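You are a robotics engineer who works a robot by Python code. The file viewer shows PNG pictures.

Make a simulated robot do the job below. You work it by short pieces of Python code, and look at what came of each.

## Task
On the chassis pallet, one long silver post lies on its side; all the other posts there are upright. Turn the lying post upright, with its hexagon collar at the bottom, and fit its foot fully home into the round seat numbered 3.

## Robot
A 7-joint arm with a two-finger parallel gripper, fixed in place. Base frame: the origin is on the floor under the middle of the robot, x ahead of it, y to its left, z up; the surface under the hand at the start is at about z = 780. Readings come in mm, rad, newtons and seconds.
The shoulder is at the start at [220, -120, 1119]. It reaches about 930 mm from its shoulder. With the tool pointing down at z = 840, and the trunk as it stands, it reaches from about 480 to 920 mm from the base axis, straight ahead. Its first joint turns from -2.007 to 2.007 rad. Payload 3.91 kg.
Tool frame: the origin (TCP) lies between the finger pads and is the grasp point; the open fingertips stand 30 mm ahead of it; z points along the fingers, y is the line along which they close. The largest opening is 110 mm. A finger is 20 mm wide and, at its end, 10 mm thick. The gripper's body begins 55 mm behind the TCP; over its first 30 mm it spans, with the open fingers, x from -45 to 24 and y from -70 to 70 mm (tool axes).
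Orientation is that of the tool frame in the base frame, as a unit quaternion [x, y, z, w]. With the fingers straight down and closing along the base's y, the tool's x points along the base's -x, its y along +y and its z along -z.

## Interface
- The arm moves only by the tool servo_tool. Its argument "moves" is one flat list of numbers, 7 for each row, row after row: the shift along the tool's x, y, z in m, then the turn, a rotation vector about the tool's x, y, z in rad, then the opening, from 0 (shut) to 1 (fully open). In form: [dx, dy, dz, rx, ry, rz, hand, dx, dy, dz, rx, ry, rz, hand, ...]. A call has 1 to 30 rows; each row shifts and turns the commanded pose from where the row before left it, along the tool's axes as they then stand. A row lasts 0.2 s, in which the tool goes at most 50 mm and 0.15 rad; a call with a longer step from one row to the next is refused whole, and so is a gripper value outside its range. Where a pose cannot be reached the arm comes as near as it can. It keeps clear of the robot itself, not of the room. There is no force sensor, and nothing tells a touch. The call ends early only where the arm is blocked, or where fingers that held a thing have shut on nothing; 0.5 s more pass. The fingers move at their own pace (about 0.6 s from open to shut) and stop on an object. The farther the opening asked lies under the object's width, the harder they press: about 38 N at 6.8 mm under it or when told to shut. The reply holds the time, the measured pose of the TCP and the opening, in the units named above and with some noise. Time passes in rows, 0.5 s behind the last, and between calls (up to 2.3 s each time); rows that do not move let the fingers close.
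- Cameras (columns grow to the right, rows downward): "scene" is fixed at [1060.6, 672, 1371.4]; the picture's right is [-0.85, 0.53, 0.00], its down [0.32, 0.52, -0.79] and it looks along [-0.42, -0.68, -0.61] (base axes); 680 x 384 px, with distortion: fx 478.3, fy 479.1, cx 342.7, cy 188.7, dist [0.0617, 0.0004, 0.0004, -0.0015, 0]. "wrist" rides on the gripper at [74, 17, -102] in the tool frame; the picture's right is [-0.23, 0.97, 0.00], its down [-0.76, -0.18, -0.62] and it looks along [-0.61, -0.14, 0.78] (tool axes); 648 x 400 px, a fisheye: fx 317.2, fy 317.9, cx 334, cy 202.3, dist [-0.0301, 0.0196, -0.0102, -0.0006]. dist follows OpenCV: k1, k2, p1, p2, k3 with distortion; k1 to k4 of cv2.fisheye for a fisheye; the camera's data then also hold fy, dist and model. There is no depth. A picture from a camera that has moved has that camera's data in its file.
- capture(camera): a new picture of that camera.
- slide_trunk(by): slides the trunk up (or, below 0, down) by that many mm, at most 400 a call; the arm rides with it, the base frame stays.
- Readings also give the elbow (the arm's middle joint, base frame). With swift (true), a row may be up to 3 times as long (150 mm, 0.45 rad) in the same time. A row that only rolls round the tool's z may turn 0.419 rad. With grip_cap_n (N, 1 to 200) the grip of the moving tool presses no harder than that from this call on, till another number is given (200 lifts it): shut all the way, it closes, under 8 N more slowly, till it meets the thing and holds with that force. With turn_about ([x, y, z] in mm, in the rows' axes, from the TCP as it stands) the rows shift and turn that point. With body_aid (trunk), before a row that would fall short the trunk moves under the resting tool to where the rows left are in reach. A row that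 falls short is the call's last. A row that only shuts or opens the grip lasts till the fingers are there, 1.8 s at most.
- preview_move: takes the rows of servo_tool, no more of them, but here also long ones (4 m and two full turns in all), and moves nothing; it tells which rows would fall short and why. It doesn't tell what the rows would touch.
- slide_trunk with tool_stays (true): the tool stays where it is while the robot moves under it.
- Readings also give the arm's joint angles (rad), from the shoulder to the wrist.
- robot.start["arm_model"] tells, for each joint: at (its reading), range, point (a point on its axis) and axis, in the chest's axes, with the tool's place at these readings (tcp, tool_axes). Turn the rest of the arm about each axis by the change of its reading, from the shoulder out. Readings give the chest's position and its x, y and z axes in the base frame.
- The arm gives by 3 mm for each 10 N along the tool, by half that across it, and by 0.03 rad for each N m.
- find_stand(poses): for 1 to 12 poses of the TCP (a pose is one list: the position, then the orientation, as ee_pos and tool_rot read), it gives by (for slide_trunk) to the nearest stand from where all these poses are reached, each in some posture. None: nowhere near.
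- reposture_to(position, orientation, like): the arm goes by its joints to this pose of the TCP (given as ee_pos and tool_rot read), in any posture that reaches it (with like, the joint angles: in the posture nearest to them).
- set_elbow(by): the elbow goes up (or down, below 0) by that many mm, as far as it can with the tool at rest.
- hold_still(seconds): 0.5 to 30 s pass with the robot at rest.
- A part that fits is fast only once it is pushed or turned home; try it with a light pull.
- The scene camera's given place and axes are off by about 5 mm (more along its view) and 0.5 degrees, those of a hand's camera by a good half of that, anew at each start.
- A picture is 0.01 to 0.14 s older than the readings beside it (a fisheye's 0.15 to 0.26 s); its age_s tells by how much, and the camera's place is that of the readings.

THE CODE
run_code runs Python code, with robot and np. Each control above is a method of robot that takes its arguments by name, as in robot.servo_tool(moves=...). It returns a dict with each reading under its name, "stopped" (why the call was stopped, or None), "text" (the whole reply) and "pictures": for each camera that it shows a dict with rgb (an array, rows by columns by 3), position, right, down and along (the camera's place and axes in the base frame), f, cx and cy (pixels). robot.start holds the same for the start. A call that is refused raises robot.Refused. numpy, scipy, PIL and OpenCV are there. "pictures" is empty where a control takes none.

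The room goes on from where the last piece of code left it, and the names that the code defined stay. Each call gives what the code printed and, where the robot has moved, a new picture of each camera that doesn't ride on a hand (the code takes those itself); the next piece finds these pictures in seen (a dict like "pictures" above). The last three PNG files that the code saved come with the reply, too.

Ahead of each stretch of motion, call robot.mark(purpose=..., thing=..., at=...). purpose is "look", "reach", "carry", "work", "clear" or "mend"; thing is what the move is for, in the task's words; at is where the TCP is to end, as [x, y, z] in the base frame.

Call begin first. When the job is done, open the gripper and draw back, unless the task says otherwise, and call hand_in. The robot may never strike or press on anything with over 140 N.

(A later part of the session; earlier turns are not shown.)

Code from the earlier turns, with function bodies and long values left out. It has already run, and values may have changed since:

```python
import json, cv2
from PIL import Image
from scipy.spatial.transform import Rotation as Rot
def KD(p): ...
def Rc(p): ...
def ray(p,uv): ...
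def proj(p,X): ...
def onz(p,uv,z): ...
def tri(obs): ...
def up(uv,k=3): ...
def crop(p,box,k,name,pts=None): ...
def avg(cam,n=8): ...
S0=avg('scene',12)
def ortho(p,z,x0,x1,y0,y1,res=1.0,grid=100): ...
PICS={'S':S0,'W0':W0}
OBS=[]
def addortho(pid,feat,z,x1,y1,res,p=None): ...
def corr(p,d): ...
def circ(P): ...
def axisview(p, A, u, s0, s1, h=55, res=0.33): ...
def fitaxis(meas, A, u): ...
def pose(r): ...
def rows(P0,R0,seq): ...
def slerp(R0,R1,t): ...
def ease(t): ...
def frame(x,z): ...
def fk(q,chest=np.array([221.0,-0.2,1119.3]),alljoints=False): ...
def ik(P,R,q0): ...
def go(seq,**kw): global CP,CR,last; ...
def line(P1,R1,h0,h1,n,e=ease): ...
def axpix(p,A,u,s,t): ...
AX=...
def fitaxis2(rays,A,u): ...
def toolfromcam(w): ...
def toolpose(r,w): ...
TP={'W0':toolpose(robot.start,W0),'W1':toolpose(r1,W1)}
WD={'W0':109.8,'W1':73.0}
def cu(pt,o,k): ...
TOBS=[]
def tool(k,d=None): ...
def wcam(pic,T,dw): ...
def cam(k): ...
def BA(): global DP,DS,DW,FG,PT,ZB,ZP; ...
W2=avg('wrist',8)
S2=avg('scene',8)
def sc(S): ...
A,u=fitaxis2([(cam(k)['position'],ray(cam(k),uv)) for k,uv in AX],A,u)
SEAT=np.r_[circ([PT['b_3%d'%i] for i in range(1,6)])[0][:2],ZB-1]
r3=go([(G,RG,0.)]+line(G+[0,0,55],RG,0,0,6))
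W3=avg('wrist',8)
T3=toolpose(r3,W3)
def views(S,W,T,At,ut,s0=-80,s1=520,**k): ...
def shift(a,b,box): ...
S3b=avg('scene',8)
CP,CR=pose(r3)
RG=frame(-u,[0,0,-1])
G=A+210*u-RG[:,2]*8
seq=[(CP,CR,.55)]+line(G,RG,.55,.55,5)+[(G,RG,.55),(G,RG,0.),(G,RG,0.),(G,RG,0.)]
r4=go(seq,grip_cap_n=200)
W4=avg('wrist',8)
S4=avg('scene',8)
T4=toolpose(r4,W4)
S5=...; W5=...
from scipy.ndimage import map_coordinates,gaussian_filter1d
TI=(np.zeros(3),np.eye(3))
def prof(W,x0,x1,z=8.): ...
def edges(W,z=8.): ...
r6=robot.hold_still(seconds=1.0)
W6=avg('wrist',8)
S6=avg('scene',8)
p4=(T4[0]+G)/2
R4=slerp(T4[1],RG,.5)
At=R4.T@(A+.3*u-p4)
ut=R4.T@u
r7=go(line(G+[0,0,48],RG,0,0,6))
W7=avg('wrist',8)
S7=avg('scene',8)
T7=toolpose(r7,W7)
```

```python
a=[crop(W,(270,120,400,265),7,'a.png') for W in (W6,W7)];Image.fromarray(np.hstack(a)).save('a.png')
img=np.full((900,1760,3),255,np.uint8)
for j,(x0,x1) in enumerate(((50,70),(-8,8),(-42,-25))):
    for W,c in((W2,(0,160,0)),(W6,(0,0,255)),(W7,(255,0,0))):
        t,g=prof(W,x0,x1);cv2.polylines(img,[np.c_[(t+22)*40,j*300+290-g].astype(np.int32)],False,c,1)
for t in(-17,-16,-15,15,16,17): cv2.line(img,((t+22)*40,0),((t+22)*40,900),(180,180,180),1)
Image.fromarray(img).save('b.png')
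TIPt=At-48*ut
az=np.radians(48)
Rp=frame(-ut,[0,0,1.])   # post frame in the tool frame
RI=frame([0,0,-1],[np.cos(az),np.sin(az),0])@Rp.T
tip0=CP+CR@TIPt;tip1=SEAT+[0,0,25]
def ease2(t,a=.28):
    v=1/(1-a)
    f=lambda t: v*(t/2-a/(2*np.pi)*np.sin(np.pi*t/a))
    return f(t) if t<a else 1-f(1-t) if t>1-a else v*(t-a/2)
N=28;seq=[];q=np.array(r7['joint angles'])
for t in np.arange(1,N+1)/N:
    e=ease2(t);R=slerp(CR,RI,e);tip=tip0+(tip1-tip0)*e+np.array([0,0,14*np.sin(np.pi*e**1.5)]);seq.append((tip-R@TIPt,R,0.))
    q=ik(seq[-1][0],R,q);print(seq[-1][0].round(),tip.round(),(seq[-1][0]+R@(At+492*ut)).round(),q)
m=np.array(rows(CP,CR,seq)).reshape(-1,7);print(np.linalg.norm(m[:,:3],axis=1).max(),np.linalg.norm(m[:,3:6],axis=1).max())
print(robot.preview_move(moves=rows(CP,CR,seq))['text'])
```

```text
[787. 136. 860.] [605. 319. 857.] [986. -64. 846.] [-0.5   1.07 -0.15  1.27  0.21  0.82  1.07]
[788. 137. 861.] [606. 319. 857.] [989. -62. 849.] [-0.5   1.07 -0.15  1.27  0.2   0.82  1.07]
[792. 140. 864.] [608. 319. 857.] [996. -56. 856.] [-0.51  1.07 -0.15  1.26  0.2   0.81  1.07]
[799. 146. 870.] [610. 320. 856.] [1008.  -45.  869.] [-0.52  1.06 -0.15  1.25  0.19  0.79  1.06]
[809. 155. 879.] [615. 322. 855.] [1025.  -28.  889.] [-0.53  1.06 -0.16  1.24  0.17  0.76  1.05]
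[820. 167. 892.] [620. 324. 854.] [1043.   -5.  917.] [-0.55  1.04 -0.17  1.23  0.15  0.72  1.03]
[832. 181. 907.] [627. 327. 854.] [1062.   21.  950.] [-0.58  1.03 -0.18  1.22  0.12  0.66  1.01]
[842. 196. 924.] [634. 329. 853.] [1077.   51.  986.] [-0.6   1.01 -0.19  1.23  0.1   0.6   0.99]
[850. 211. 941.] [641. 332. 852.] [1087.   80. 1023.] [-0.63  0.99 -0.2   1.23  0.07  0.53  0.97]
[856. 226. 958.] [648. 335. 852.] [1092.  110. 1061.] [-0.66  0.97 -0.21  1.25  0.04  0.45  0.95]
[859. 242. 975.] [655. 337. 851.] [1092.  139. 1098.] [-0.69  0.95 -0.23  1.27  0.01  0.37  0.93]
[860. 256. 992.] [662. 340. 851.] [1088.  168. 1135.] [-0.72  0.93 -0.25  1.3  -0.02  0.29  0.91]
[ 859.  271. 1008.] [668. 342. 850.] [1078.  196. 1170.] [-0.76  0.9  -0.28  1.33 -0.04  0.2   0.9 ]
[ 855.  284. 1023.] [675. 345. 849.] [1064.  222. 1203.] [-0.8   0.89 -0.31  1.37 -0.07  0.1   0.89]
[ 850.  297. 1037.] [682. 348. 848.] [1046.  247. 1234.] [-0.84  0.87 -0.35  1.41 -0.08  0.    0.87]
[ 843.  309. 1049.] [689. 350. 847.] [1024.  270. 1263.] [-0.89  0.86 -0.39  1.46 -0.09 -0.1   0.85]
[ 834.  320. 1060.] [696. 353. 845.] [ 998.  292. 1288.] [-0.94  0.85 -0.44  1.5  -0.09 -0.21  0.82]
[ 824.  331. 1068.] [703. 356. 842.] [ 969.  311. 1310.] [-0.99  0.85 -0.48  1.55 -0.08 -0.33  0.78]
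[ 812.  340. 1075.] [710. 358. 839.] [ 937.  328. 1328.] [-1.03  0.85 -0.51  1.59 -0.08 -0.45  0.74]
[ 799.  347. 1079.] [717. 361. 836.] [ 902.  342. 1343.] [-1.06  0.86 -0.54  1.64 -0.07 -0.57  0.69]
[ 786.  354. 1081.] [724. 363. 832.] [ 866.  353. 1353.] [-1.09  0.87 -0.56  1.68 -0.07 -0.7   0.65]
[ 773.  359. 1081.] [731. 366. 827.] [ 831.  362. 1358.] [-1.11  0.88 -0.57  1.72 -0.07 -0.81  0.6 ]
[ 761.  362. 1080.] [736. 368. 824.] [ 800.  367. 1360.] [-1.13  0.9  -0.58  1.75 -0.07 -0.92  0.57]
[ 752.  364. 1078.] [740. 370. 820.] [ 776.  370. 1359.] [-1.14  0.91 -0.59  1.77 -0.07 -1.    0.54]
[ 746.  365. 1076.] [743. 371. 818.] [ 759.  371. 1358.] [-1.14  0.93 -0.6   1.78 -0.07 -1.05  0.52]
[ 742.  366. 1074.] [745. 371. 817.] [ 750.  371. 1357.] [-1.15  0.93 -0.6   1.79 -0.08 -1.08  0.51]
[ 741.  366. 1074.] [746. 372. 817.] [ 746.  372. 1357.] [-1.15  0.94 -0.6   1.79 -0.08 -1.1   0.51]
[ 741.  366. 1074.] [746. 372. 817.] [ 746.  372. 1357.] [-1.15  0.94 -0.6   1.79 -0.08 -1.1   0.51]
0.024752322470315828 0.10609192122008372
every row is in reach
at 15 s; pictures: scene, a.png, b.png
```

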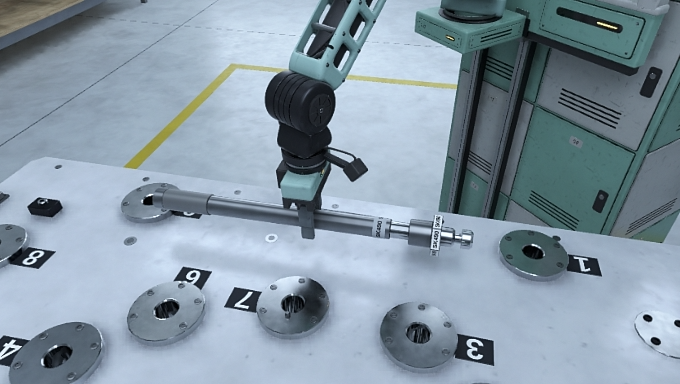

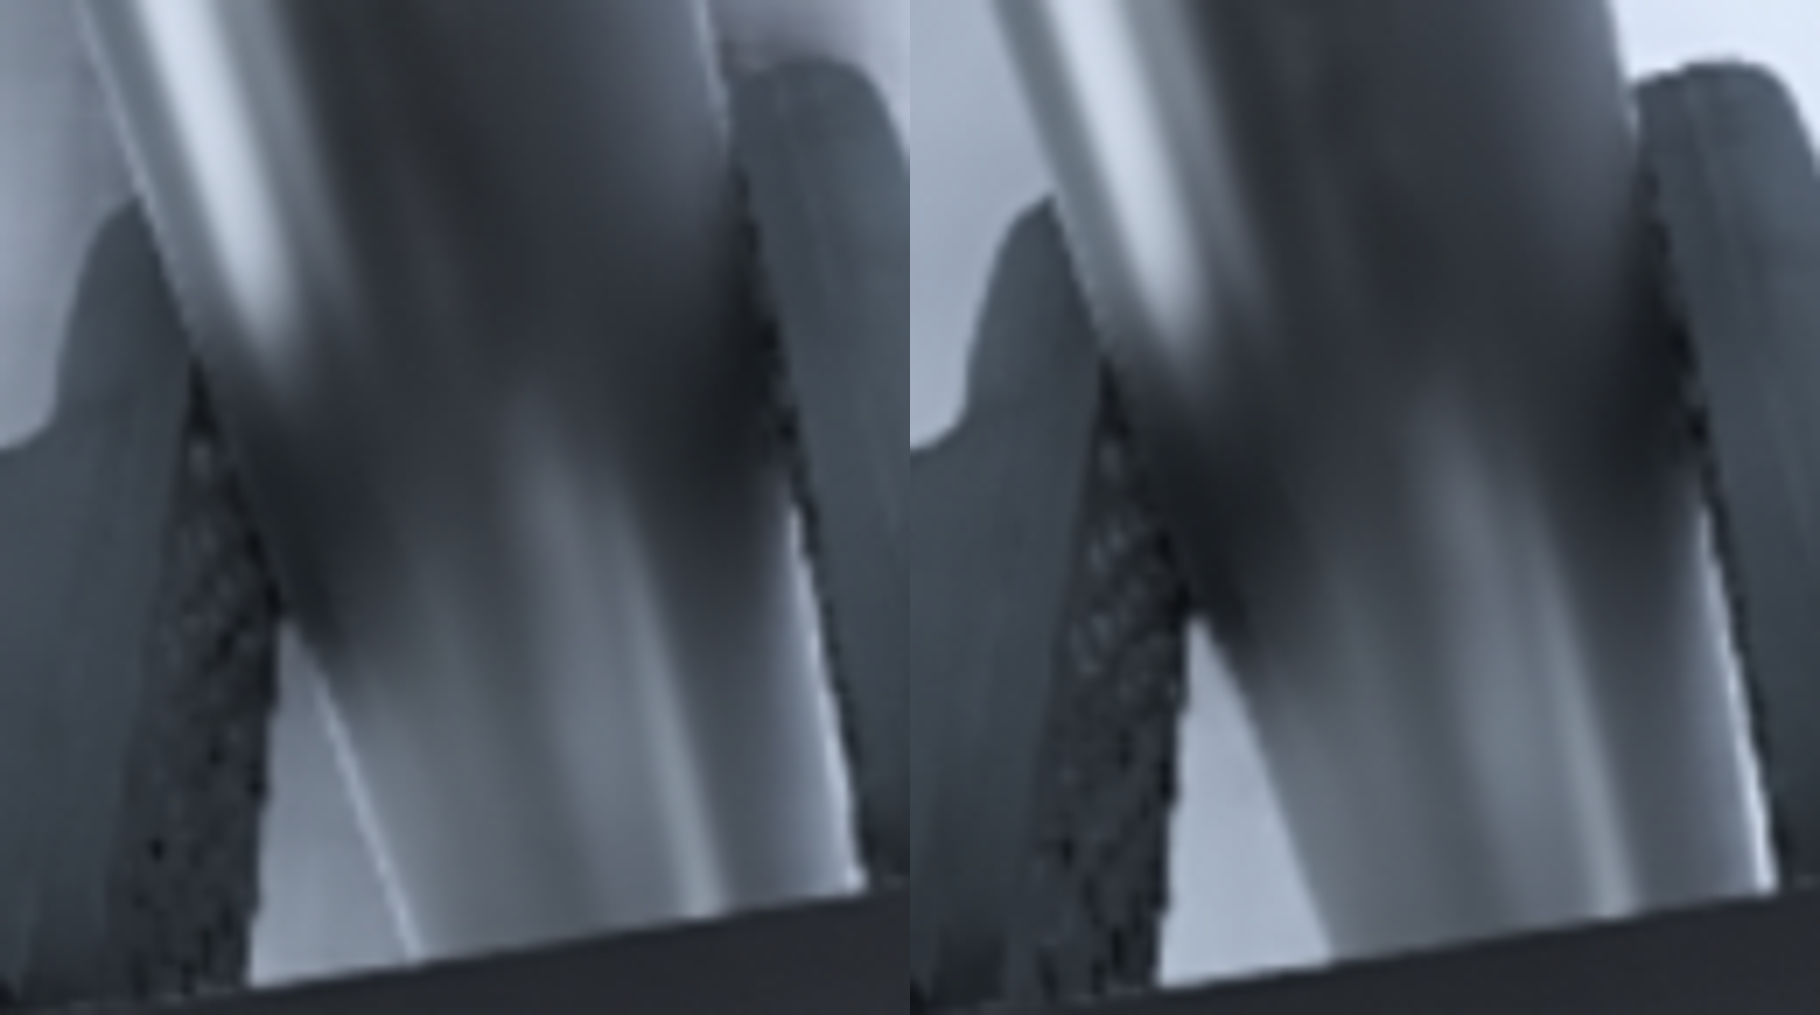

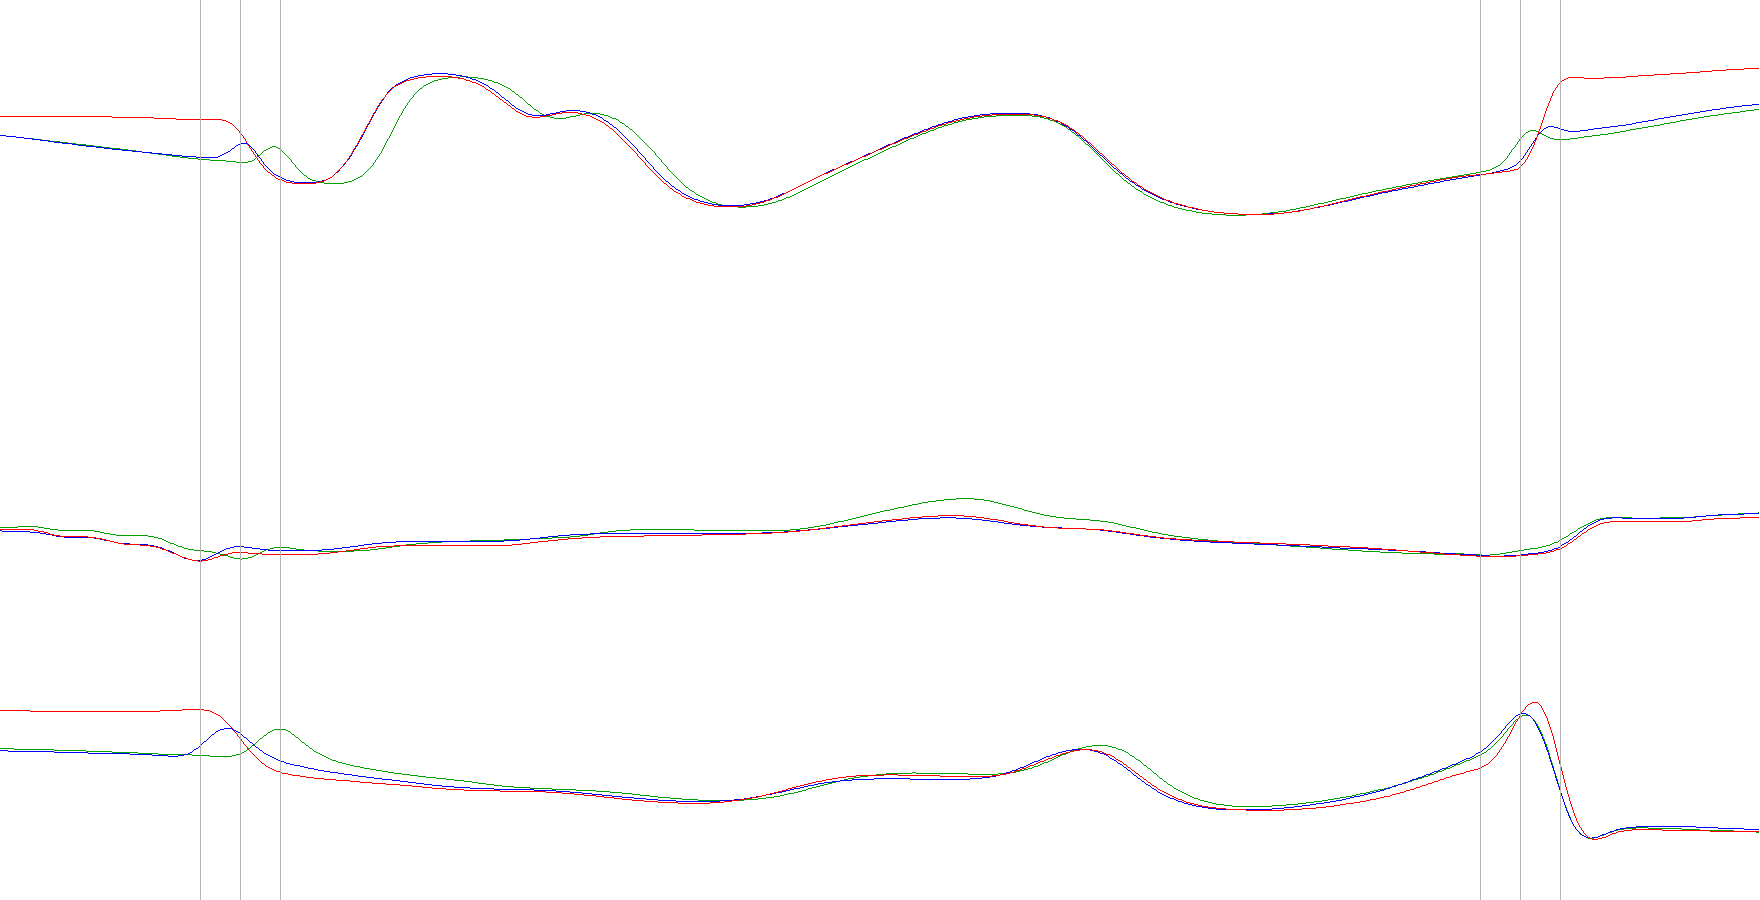

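```python
robot.mark(purpose='carry',thing='the silver post, upright to seat 3',at=[float(x) for x in seq[-1][0]])
r8=go(seq)
W8=avg('wrist',8);S8=avg('scene',12);T8=toolpose(r8,W8)
Image.fromarray(views(S8,W8,T8,At,ut)).save('c.png')
def ring(c,uu,r,n=48):
    e1=np.cross(uu,[1.,0,0]);e1/=np.linalg.norm(e1);e2=np.cross(uu,e1);a=np.arange(n)*2*np.pi/n
    return c+r*(np.outer(np.cos(a),e1)+np.outer(np.sin(a),e2))
def model(T,At,ut):
    a=T[0]+T[1]@At;uu=T[1]@ut
    return np.vstack([ring(a+s*uu,uu,r) for s,r in((-44.5,15),(49,21),(79,16))]+[ring(SEAT,np.array([0,0,1.]),18.2)])
crop(S8,(365,230,495,375),9,'a.png',proj(sc(S8),model(T8,At,ut)));crop(W8,(0,0,648,400),2,'b.png');
print('tip',T8[0]+T8[1]@TIPt,'axis',T8[1]@ut*1000,SEAT)
```

```text
t: 21.3
ee_pos: [739.5, 365.6, 1073.8]
tool_rot: [-0.286, 0.652, 0.285, 0.641]
gripper_width: 32.7
joint angles: [-1.187, 0.937, -0.649, 1.803, -0.075, -1.08, 0.55]
elbow: [362.7, 174.1, 1321.7]
joints allow a turn about the tool's z of: [5.061, -3.491]
trunk travel left (down, up): [-694.0, 296.0]
chest position: [222.2, 0.9, 1117.0]
chest axes: [[1.0, 0.0, -0.0016], [0.0, 1.0, -0.0006], [0.0016, 0.0006, 1.0]]
err pos [-1.16 -0.15  0.05] err rot mrad (tool) [ 6.04 13.01  5.83] stopped None
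reading vs cam [-0.47  0.66  0.66] [-1.68  3.16 -0.09]
tip [740.63 369.87 816.8 ] axis [ 14.49   7.4  999.87] [745.72 371.62 791.51]
at 21 s; pictures: scene, c.png, a.png, b.png
```

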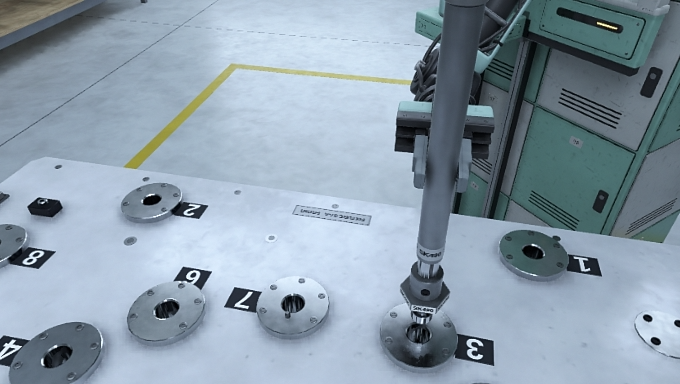

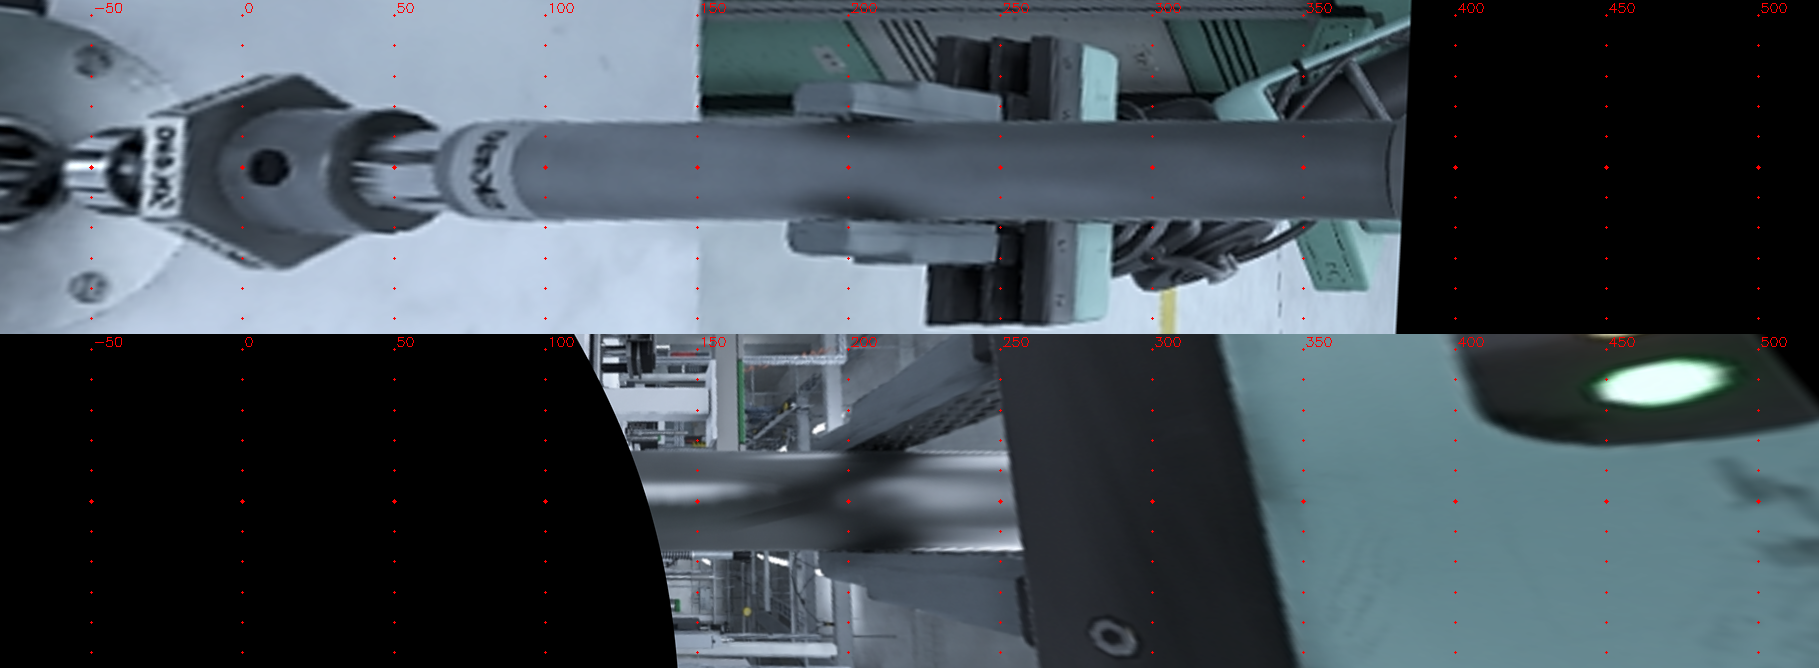

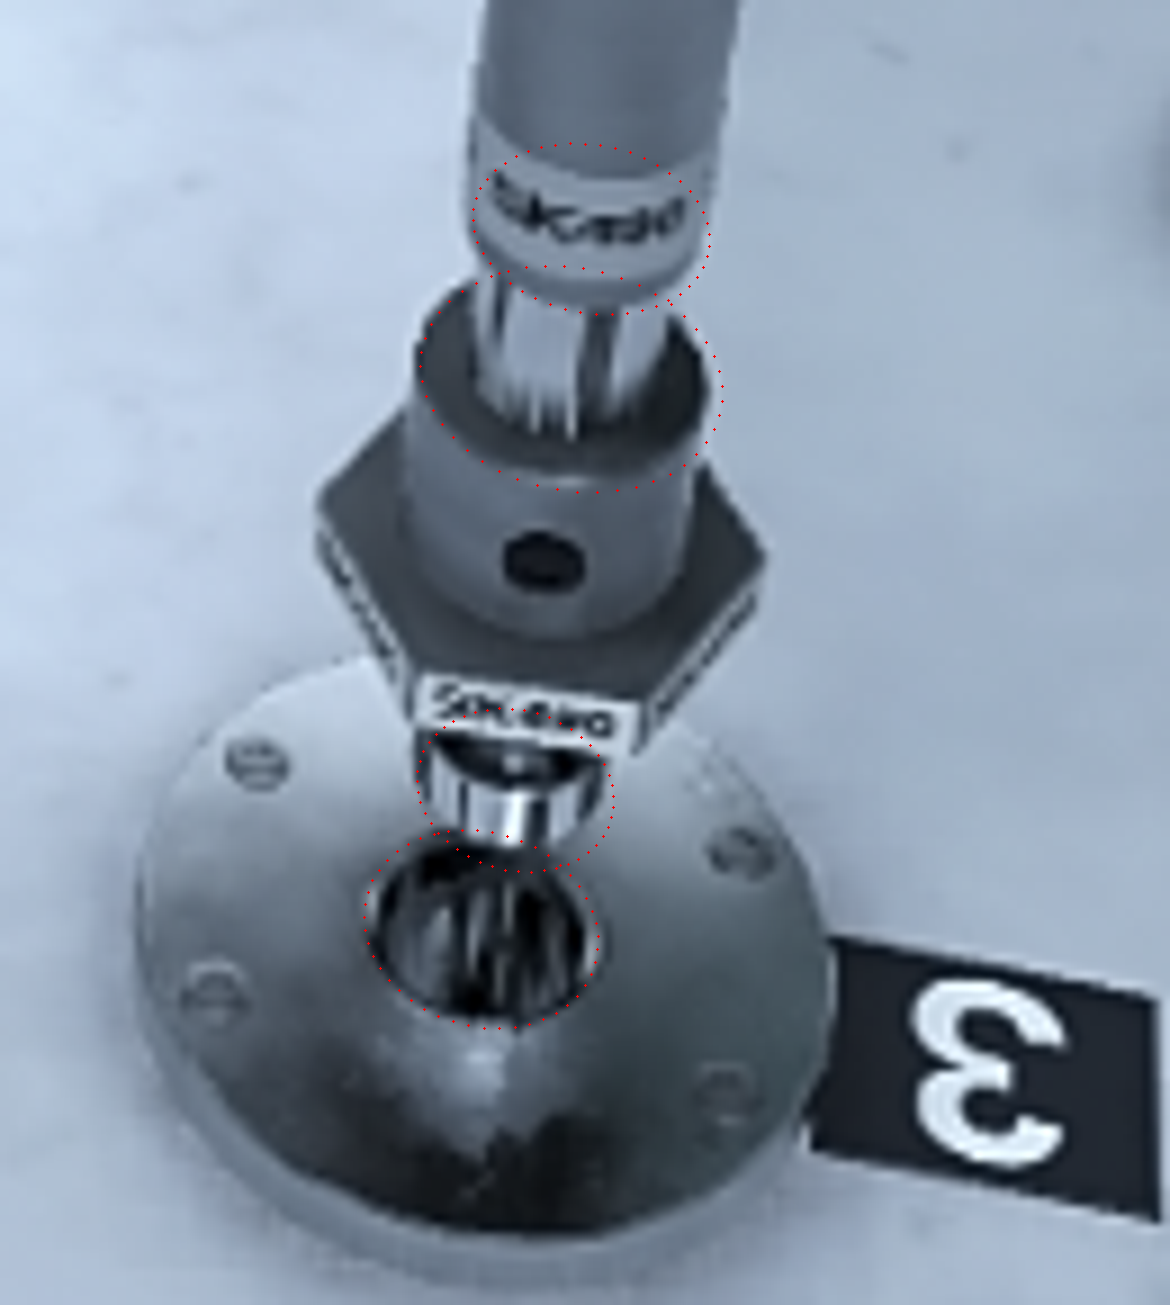

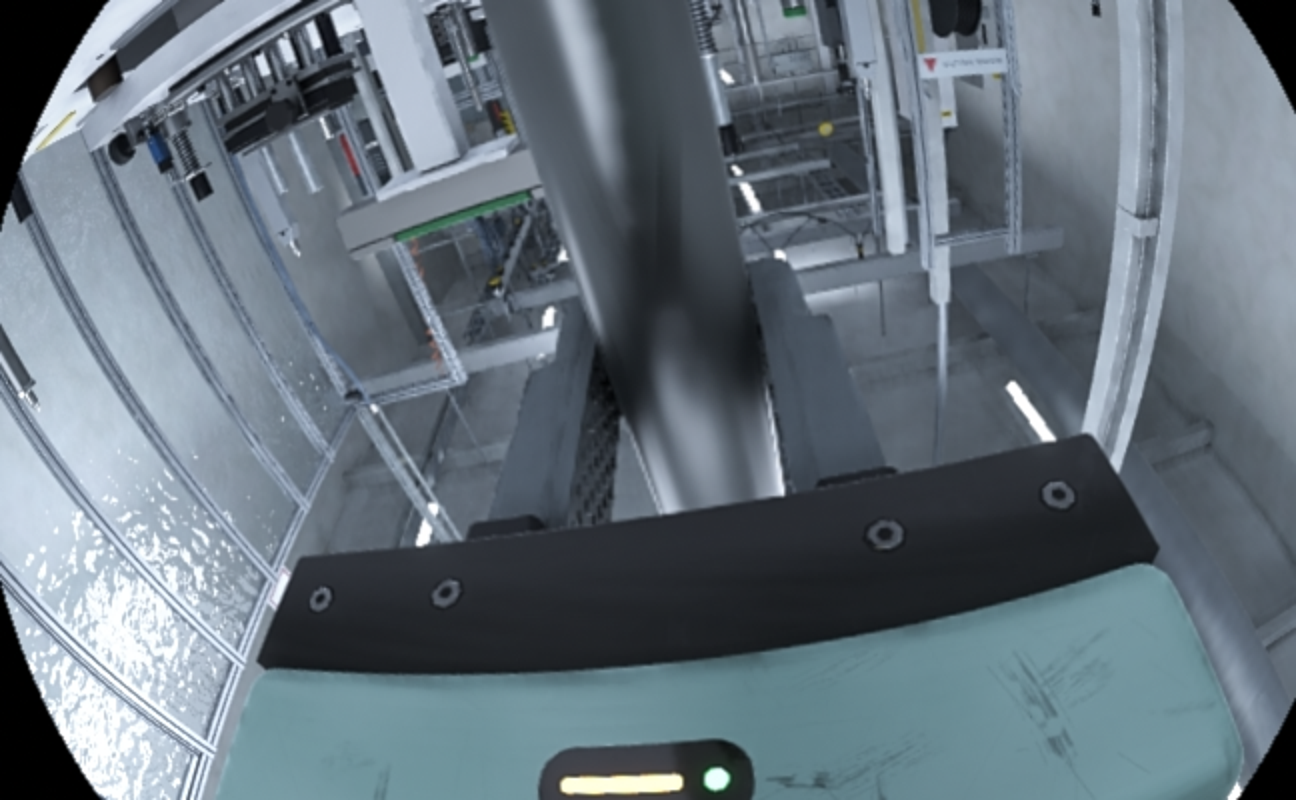

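```python
a=T8[0]+T8[1]@At;uu=T8[1]@ut
pts=np.vstack([ring(a+390.3*uu,uu,17.5,120)])
crop(S8,(425,0,505,30),18,'a.png',proj(sc(S8),pts))
pts=[T8[0]+T8[1]@np.array([x,s*y,30]) for x in(9.6,-9.6) for y in(16.35,25.7) for s in(1,-1)]
crop(S8,(385,90,505,200),11,'b.png',proj(sc(S8),pts))
print((proj(sc(S8),pts)-[385,90]+.5)*11-.5)
H=[cu(p,(365,230),9) for p in [(316,502),(424,676),(644,703),(767,556)]]
for dz in(0,-4,-8):
    X=onz(sc(S8),H,a[2]+14+dz);print(dz,(X[0]+X[3])/2,circ(X)[0],np.linalg.norm(X[0]-X[3]),'model',a+14*uu)
b=[]
for S,aa,u_ in((S0,A,u),(S7,T7[0]+T7[1]@At,T7[1]@ut)):
    b.append(crop(S,(145,180,235,245),10,'c.png',proj(sc(S),np.vstack([ring(aa+s*u_,u_,17.5) for s in(390.3,490)]))))
Image.fromarray(np.hstack(b)).save('c.png')
```

```text
[[ 790.58 1112.89]
 [ 439.18 1078.13]
 [ 892.66 1122.98]
 [ 340.22 1068.34]
 [ 818.33  949.75]
 [ 457.99  916.03]
 [ 923.05  959.53]
 [ 356.55  906.51]]
0 [741.36 368.18 878.79] [741.83 368.63  32.63] 65.24936867788517 model [741.53 370.33 878.79]
-4 [738.82 365.71 874.79] [739.3  366.16  32.9 ] 65.78084382142589 model [741.53 370.33 878.79]
-8 [736.29 363.24 870.79] [736.76 363.7   33.16] 66.31231896496641 model [741.53 370.33 878.79]
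at 21 s; pictures: a.png, b.png, c.png
```

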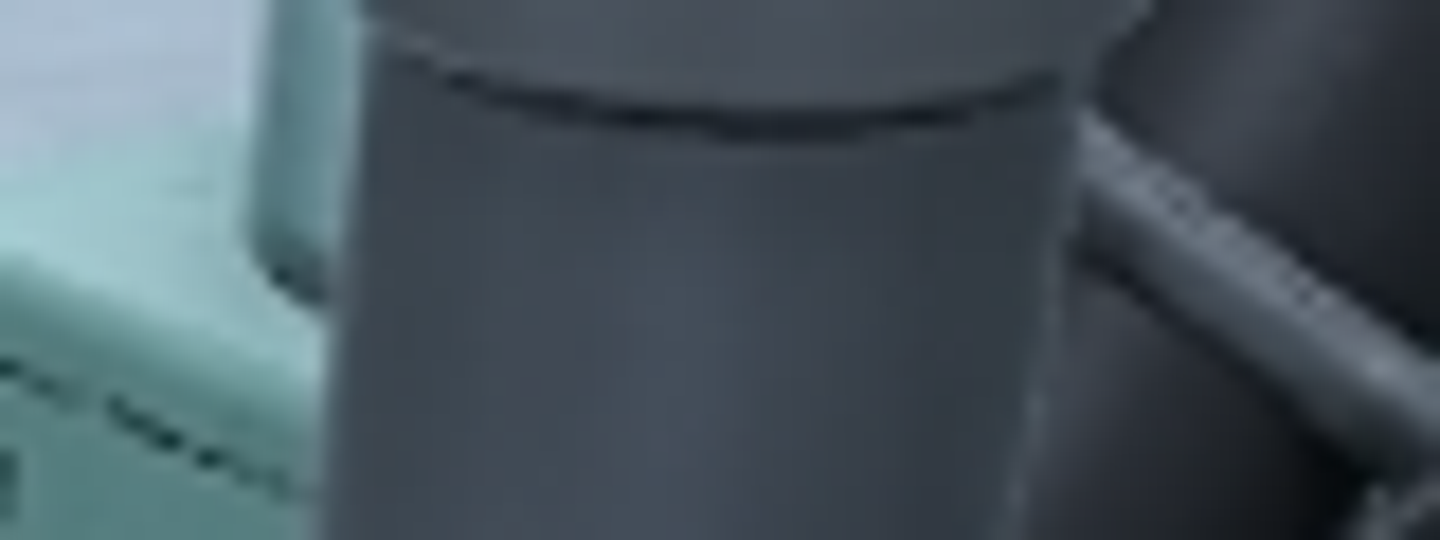

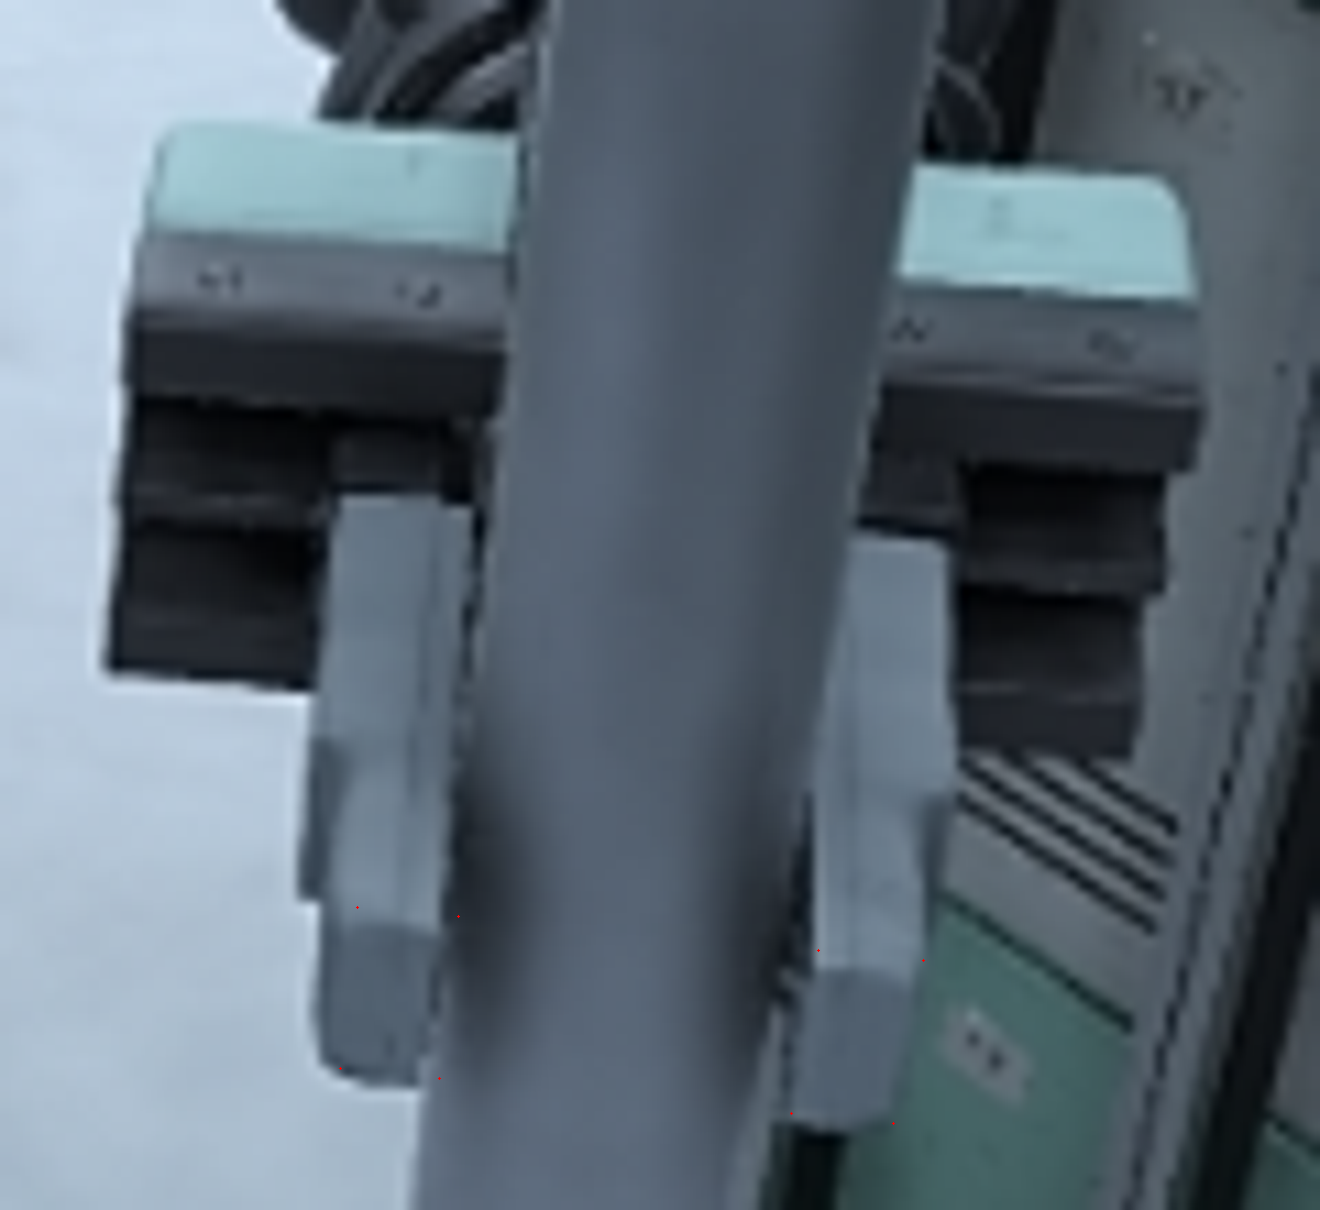

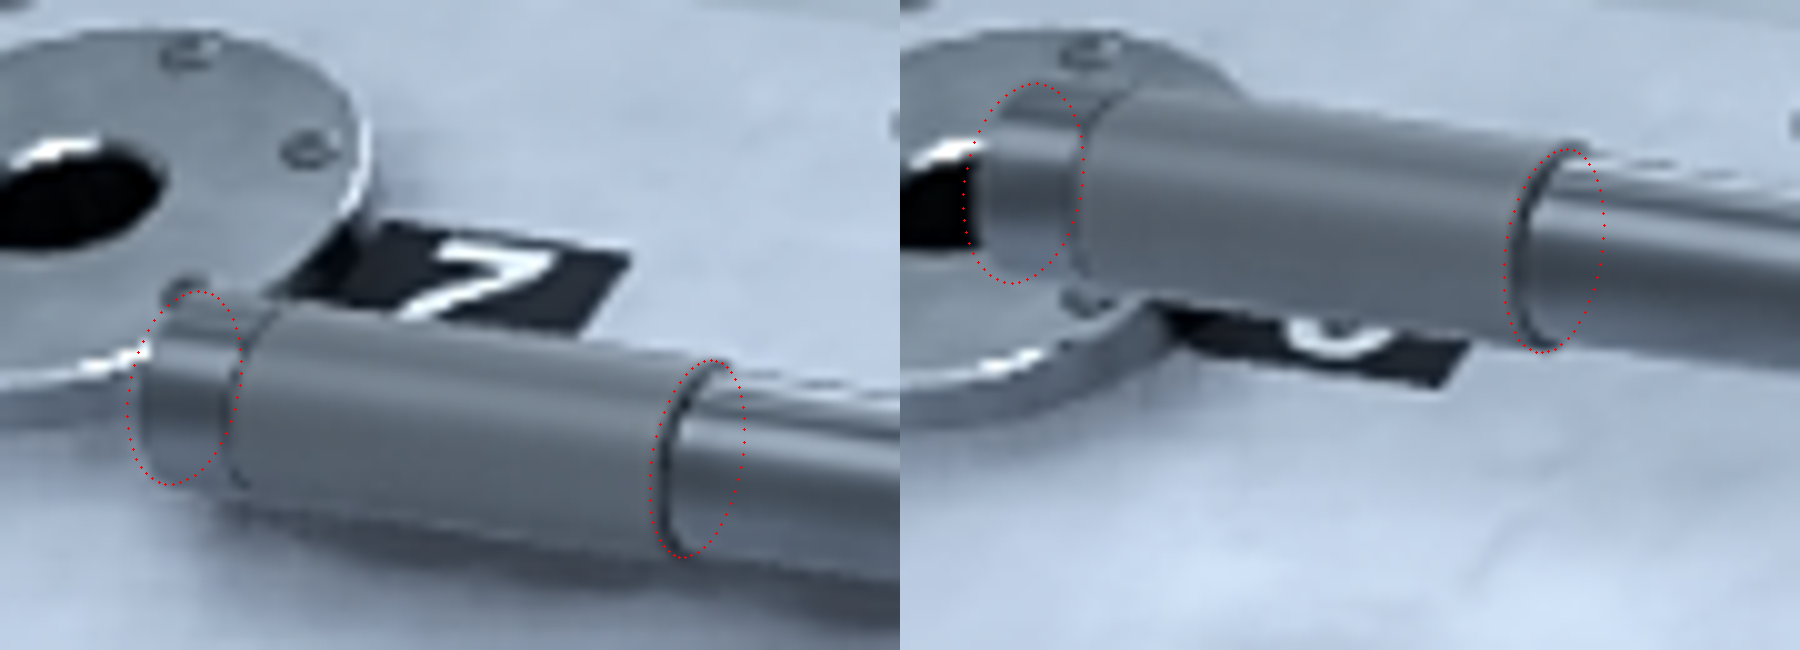

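```python
oldS=sc(S0)
feat={'tip':axpix(oldS,A,u,-48.6,0),'hex0':axpix(oldS,A,u,-.3,0),'hex1':axpix(oldS,A,u,14,0)}
slv0=cu((664,455),(145,180),10); slv8=cu((765,122),(425,0),18)
PICS['W8']=W8;TP['W8']=T8;DP['W8']=np.zeros(6);WD['W8']=33.9
for sx,sy,o,pt in [(1,1,0,(792,1120)),(1,-1,0,(422,1085)),(-1,1,0,(815,967)),(-1,-1,0,(441,931))]: TOBS.append(('S','W8',sx,sy,o,cu(pt,(385,90),11),.4))
PICS['W3']=W3;TP['W3']=T3;DP['W3']=np.zeros(6)
for n,pt in dict(p_fa=(557,109),p_fb=(467,153),p_fd=(695,649),p_fc=(775,631),p_h2=(537,435),b_71=(1647,398),b_72=(1496,420),b_73=(1405,275),b_74=(1487,89),b_75=(1659,87),p_l7a=(1589,581),p_l7b=(1473,606),p_sp2=(1800,350),p_sp=(1763,54)).items(): OBS.append(('W3',n,np.array(up(pt))))
BA()
SEAT=np.r_[circ([PT['b_3%d'%i] for i in range(1,6)])[0][:2],ZB-1];print('seat',SEAT)
A,u=fitaxis2([(cam(k)['position'],ray(cam(k),uv)) for k,uv in AX],A,u)
def s_on(p,uv,A,u,r):
    o=p['position'];d=ray(p,uv);op=(o-A)-np.dot(o-A,u)*u;dp=d-np.dot(d,u)*u
    a_,b_,c_=dp@dp,op@dp,op@op-r*r;t=(-b_-np.sqrt(max(b_*b_-a_*c_,0)))/a_;return np.dot(o+t*d-A,u)
dims={k:s_on(cam('S'),v,A,u,r) for (k,v),r in zip(feat.items(),(12,29,29))};dims['slv']=s_on(cam('S'),slv0,A,u,16.8);print(dims)
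At=R4.T@(A+.3*u-p4);ut=R4.T@u;print(At,ut*1000)
T=tool('W8');a=T[0]+T[1]@At;uu=T[1]@ut
print('sleeve now at',s_on(cam('S'),slv8,a,uu,16.8))
for dz in(0,-2):
    X=onz(sc(S8),H,a[2]+dims['hex1']+dz);print(dz,(X[0]+X[3])/2,circ(X)[0],'model',a+dims['hex1']*uu)
print('tip',a+dims['tip']*uu,uu*1000)
crop(S8,(365,230,495,375),9,'a.png',proj(sc(S8),model(T,At,ut)))
Image.fromarray(axisview(sc(S8),a,uu,-100,400,h=40,res=.26)).save('c.png')
Image.fromarray(ortho(cam('S'),SEAT[2],SEAT[0]-60,SEAT[0]+60,SEAT[1]-60,SEAT[1]+60,res=0.12,grid=10)).save('b.png')
```

```text
DS [ 7.28 -2.86  4.26 -4.14 -3.81  6.72] [1.09 0.9  1.34 1.12 1.45 1.26] 
DW [-2.56 -0.31 -0.85 -1.15 -5.66 -2.68] [0.26 0.47 0.58 1.14 1.38 1.45] 
z 779.4874425755497 792.6190184039733 [0.77 0.76] rms 0.1695311853719712 {'W0': array([-0.22, -0.2 , -0.04,  0.  , -0.33, -0.98]), 'W1': array([ 0.41, -0.61,  0.94,  0.24,  0.25,  0.57]), 'W2': array([-0.05,  0.02, -0.49, -0.32, -0.23, -0.14]), 'W8': array([ 0.34, -0.23,  0.25,  0.04,  0.11,  0.03]), 'W3': array([ 0.1 ,  0.36, -0.73,  0.5 ,  0.35,  0.37])} [ 9.5  29.78  9.33]
tool res [ 1.03 -0.1   0.92 -0.05 -1.18  2.25 -0.95 -0.82  1.21 -0.98  0.9   0.04 -1.6  -0.05  1.74 -0.94  0.69 -1.57  0.5  -0.59 -0.22 -0.23 -1.44  1.1
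  0.17  0.44 -0.27  0.    0.32 -0.23 -0.74  0.7   0.67  0.37  0.26 -1.1   0.5  -0.96]
sd b_33 [0.46 0.46]
seat [745.19 371.68 791.62]
res [-0.01 -0.03 -0.01 -0.06 -0.04  0.12]
{'tip': np.float64(-48.106199340835026), 'hex0': np.float64(-0.37684370725083777), 'hex1': np.float64(13.413874971659586), 'slv': np.float64(388.49860568888334)}
[209.23  -0.07   7.96] [-1000.       0.52    -1.64]
sleeve now at 384.3785472981526
0 [740.   367.42 877.86] [740.45 367.84  32.74] model [742.01 369.96 877.86]
-2 [738.73 366.18 875.86] [739.19 366.61  32.87] model [742.01 369.96 877.86]
tip [741.17 369.44 816.35] [ 13.72   8.46 999.87]
at 21 s; pictures: a.png, c.png, b.png
```

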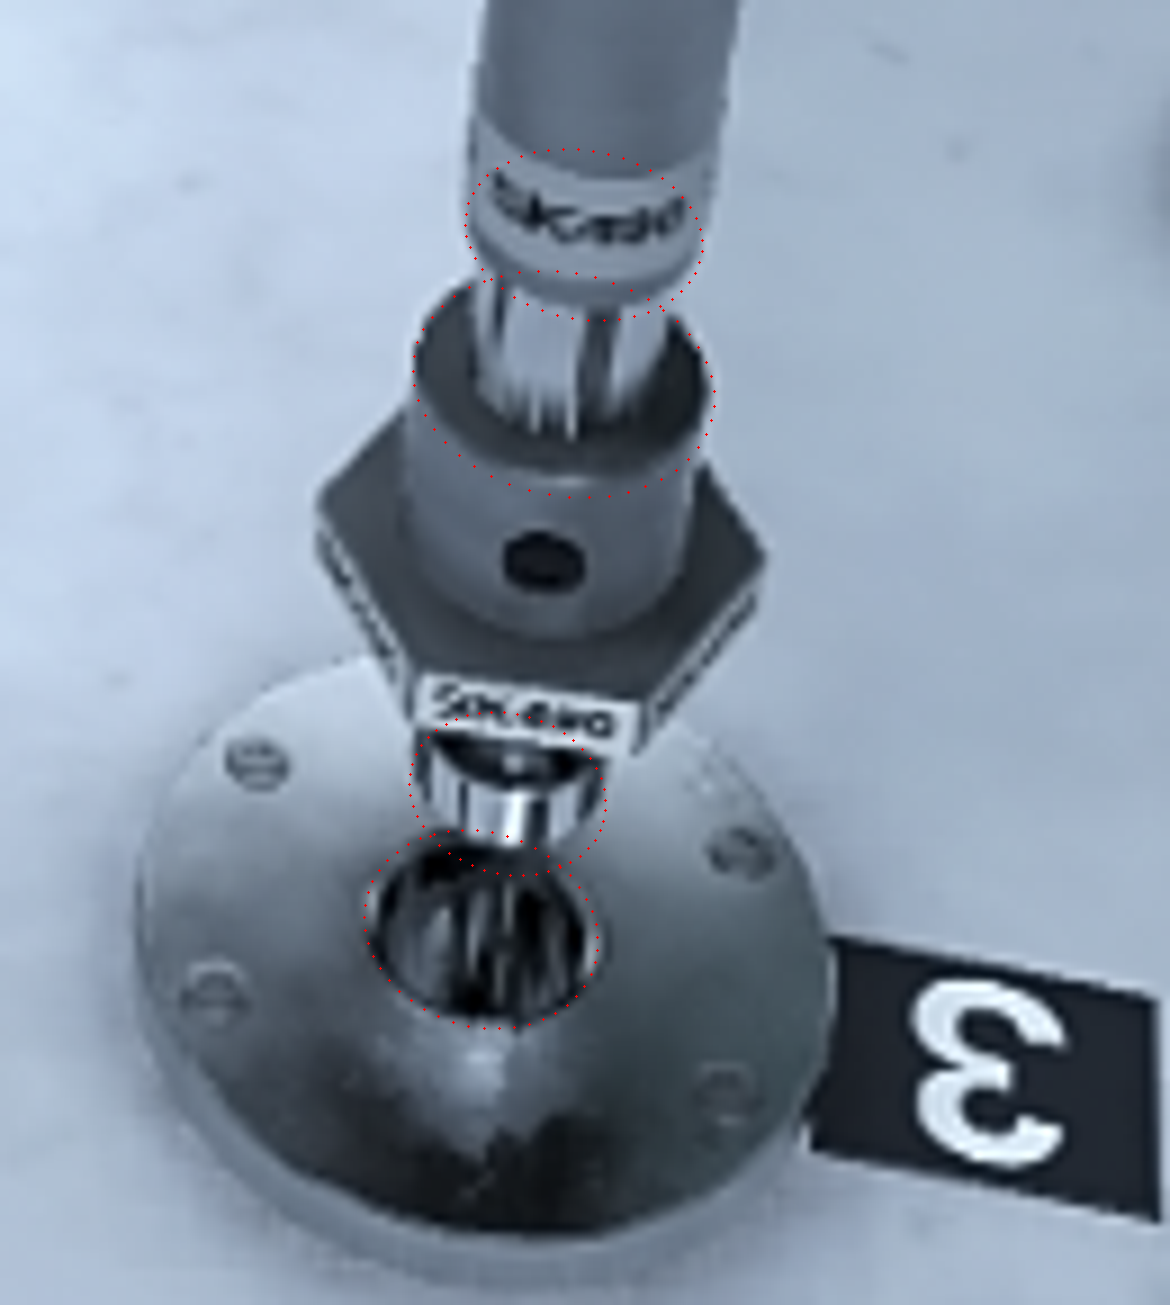

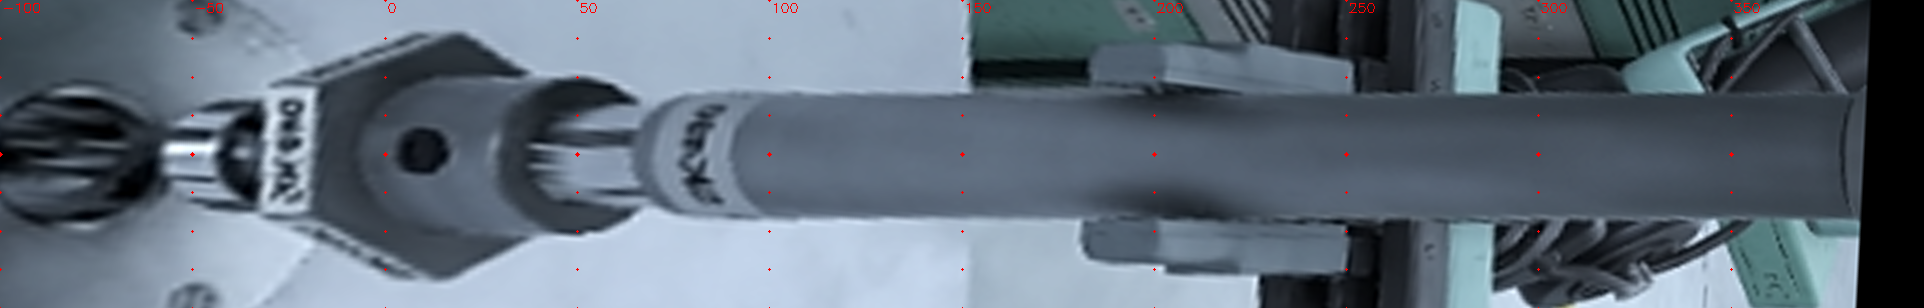

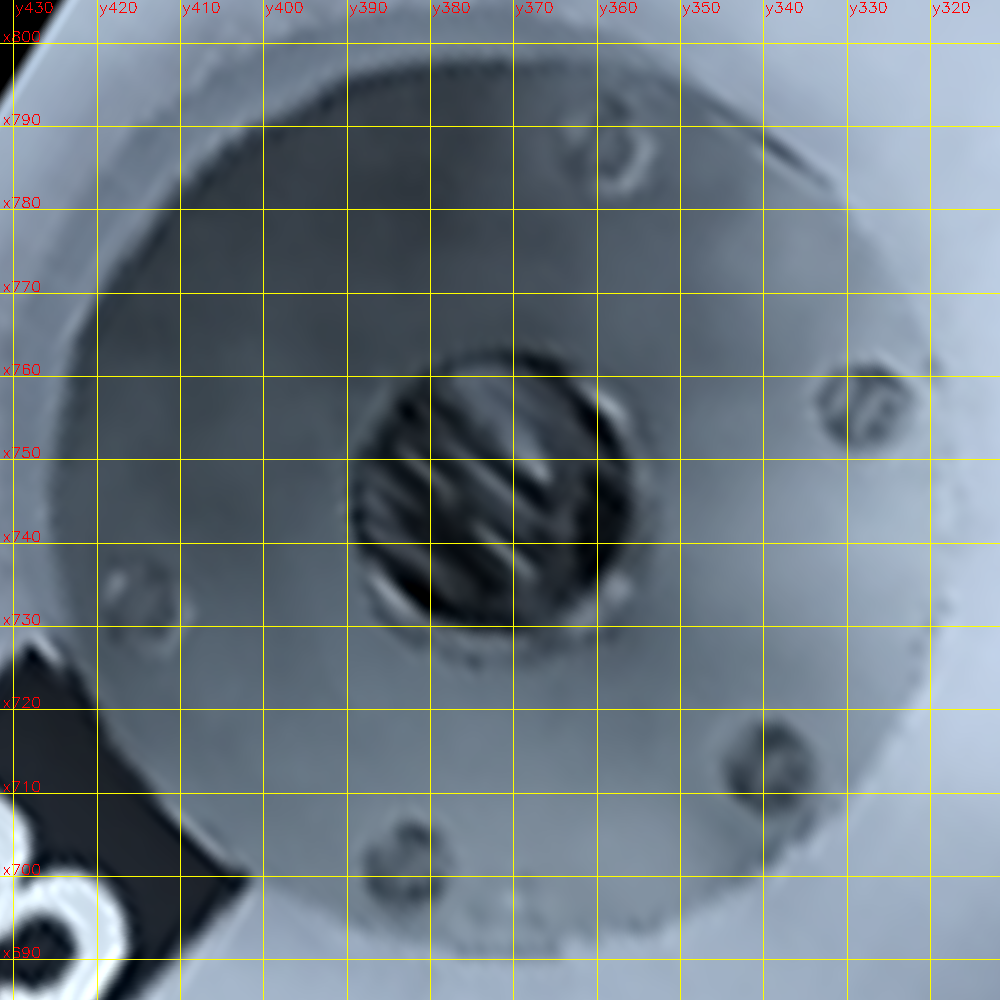

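```python
W8b=avg('wrist',12);S8b=avg('scene',12);T8b=toolfromcam(W8b)
print(T8b[0]-T8[0],Rot.from_matrix(CR.T@T8b[1]).as_rotvec()*1000)
for nm,box in dict(hexa=(402,268,450,312),hand=(392,98,430,160),hand2=(468,100,498,165)).items(): print(nm,shift(S8,S8b,box))
def plotprof(Ws,name):
    img=np.full((1200,1760,3),255,np.uint8)
    for j,(x0,x1) in enumerate(((58,72),(30,50),(-8,8),(-42,-25))):
        for W,c in zip(Ws,((0,0,255),(0,160,0),(255,0,0))):
            t,g=prof(W,x0,x1)
            for sg,off in((-1,440),(1,1320)):
                m=abs(t-sg*16)<2.1;cv2.polylines(img,[np.c_[(t[m]-sg*16)*200+off,j*300+290-g[m]].astype(np.int32)],False,c,1)
    for off in(440,1320):
        for t in(-1,0,1): cv2.line(img,(off+t*200,0),(off+t*200,1200),(180,180,180),1)
    Image.fromarray(img).save(name)
plotprof((W6,W7,W8b),'b.png')
a=[crop(W,(230,0,400,265),5,'a.png') for W in (W7,W8b)];Image.fromarray(np.hstack(a)).save('a.png')
```

```text
[-0.23  0.33  0.33] [ 4.35 16.16  5.77]
hexa (1.0, array([-0.,  0.]))
hand (1.0, array([-0., -0.]))
hand2 (1.0, array([0., 0.]))
at 21 s; pictures: b.png, a.png
```

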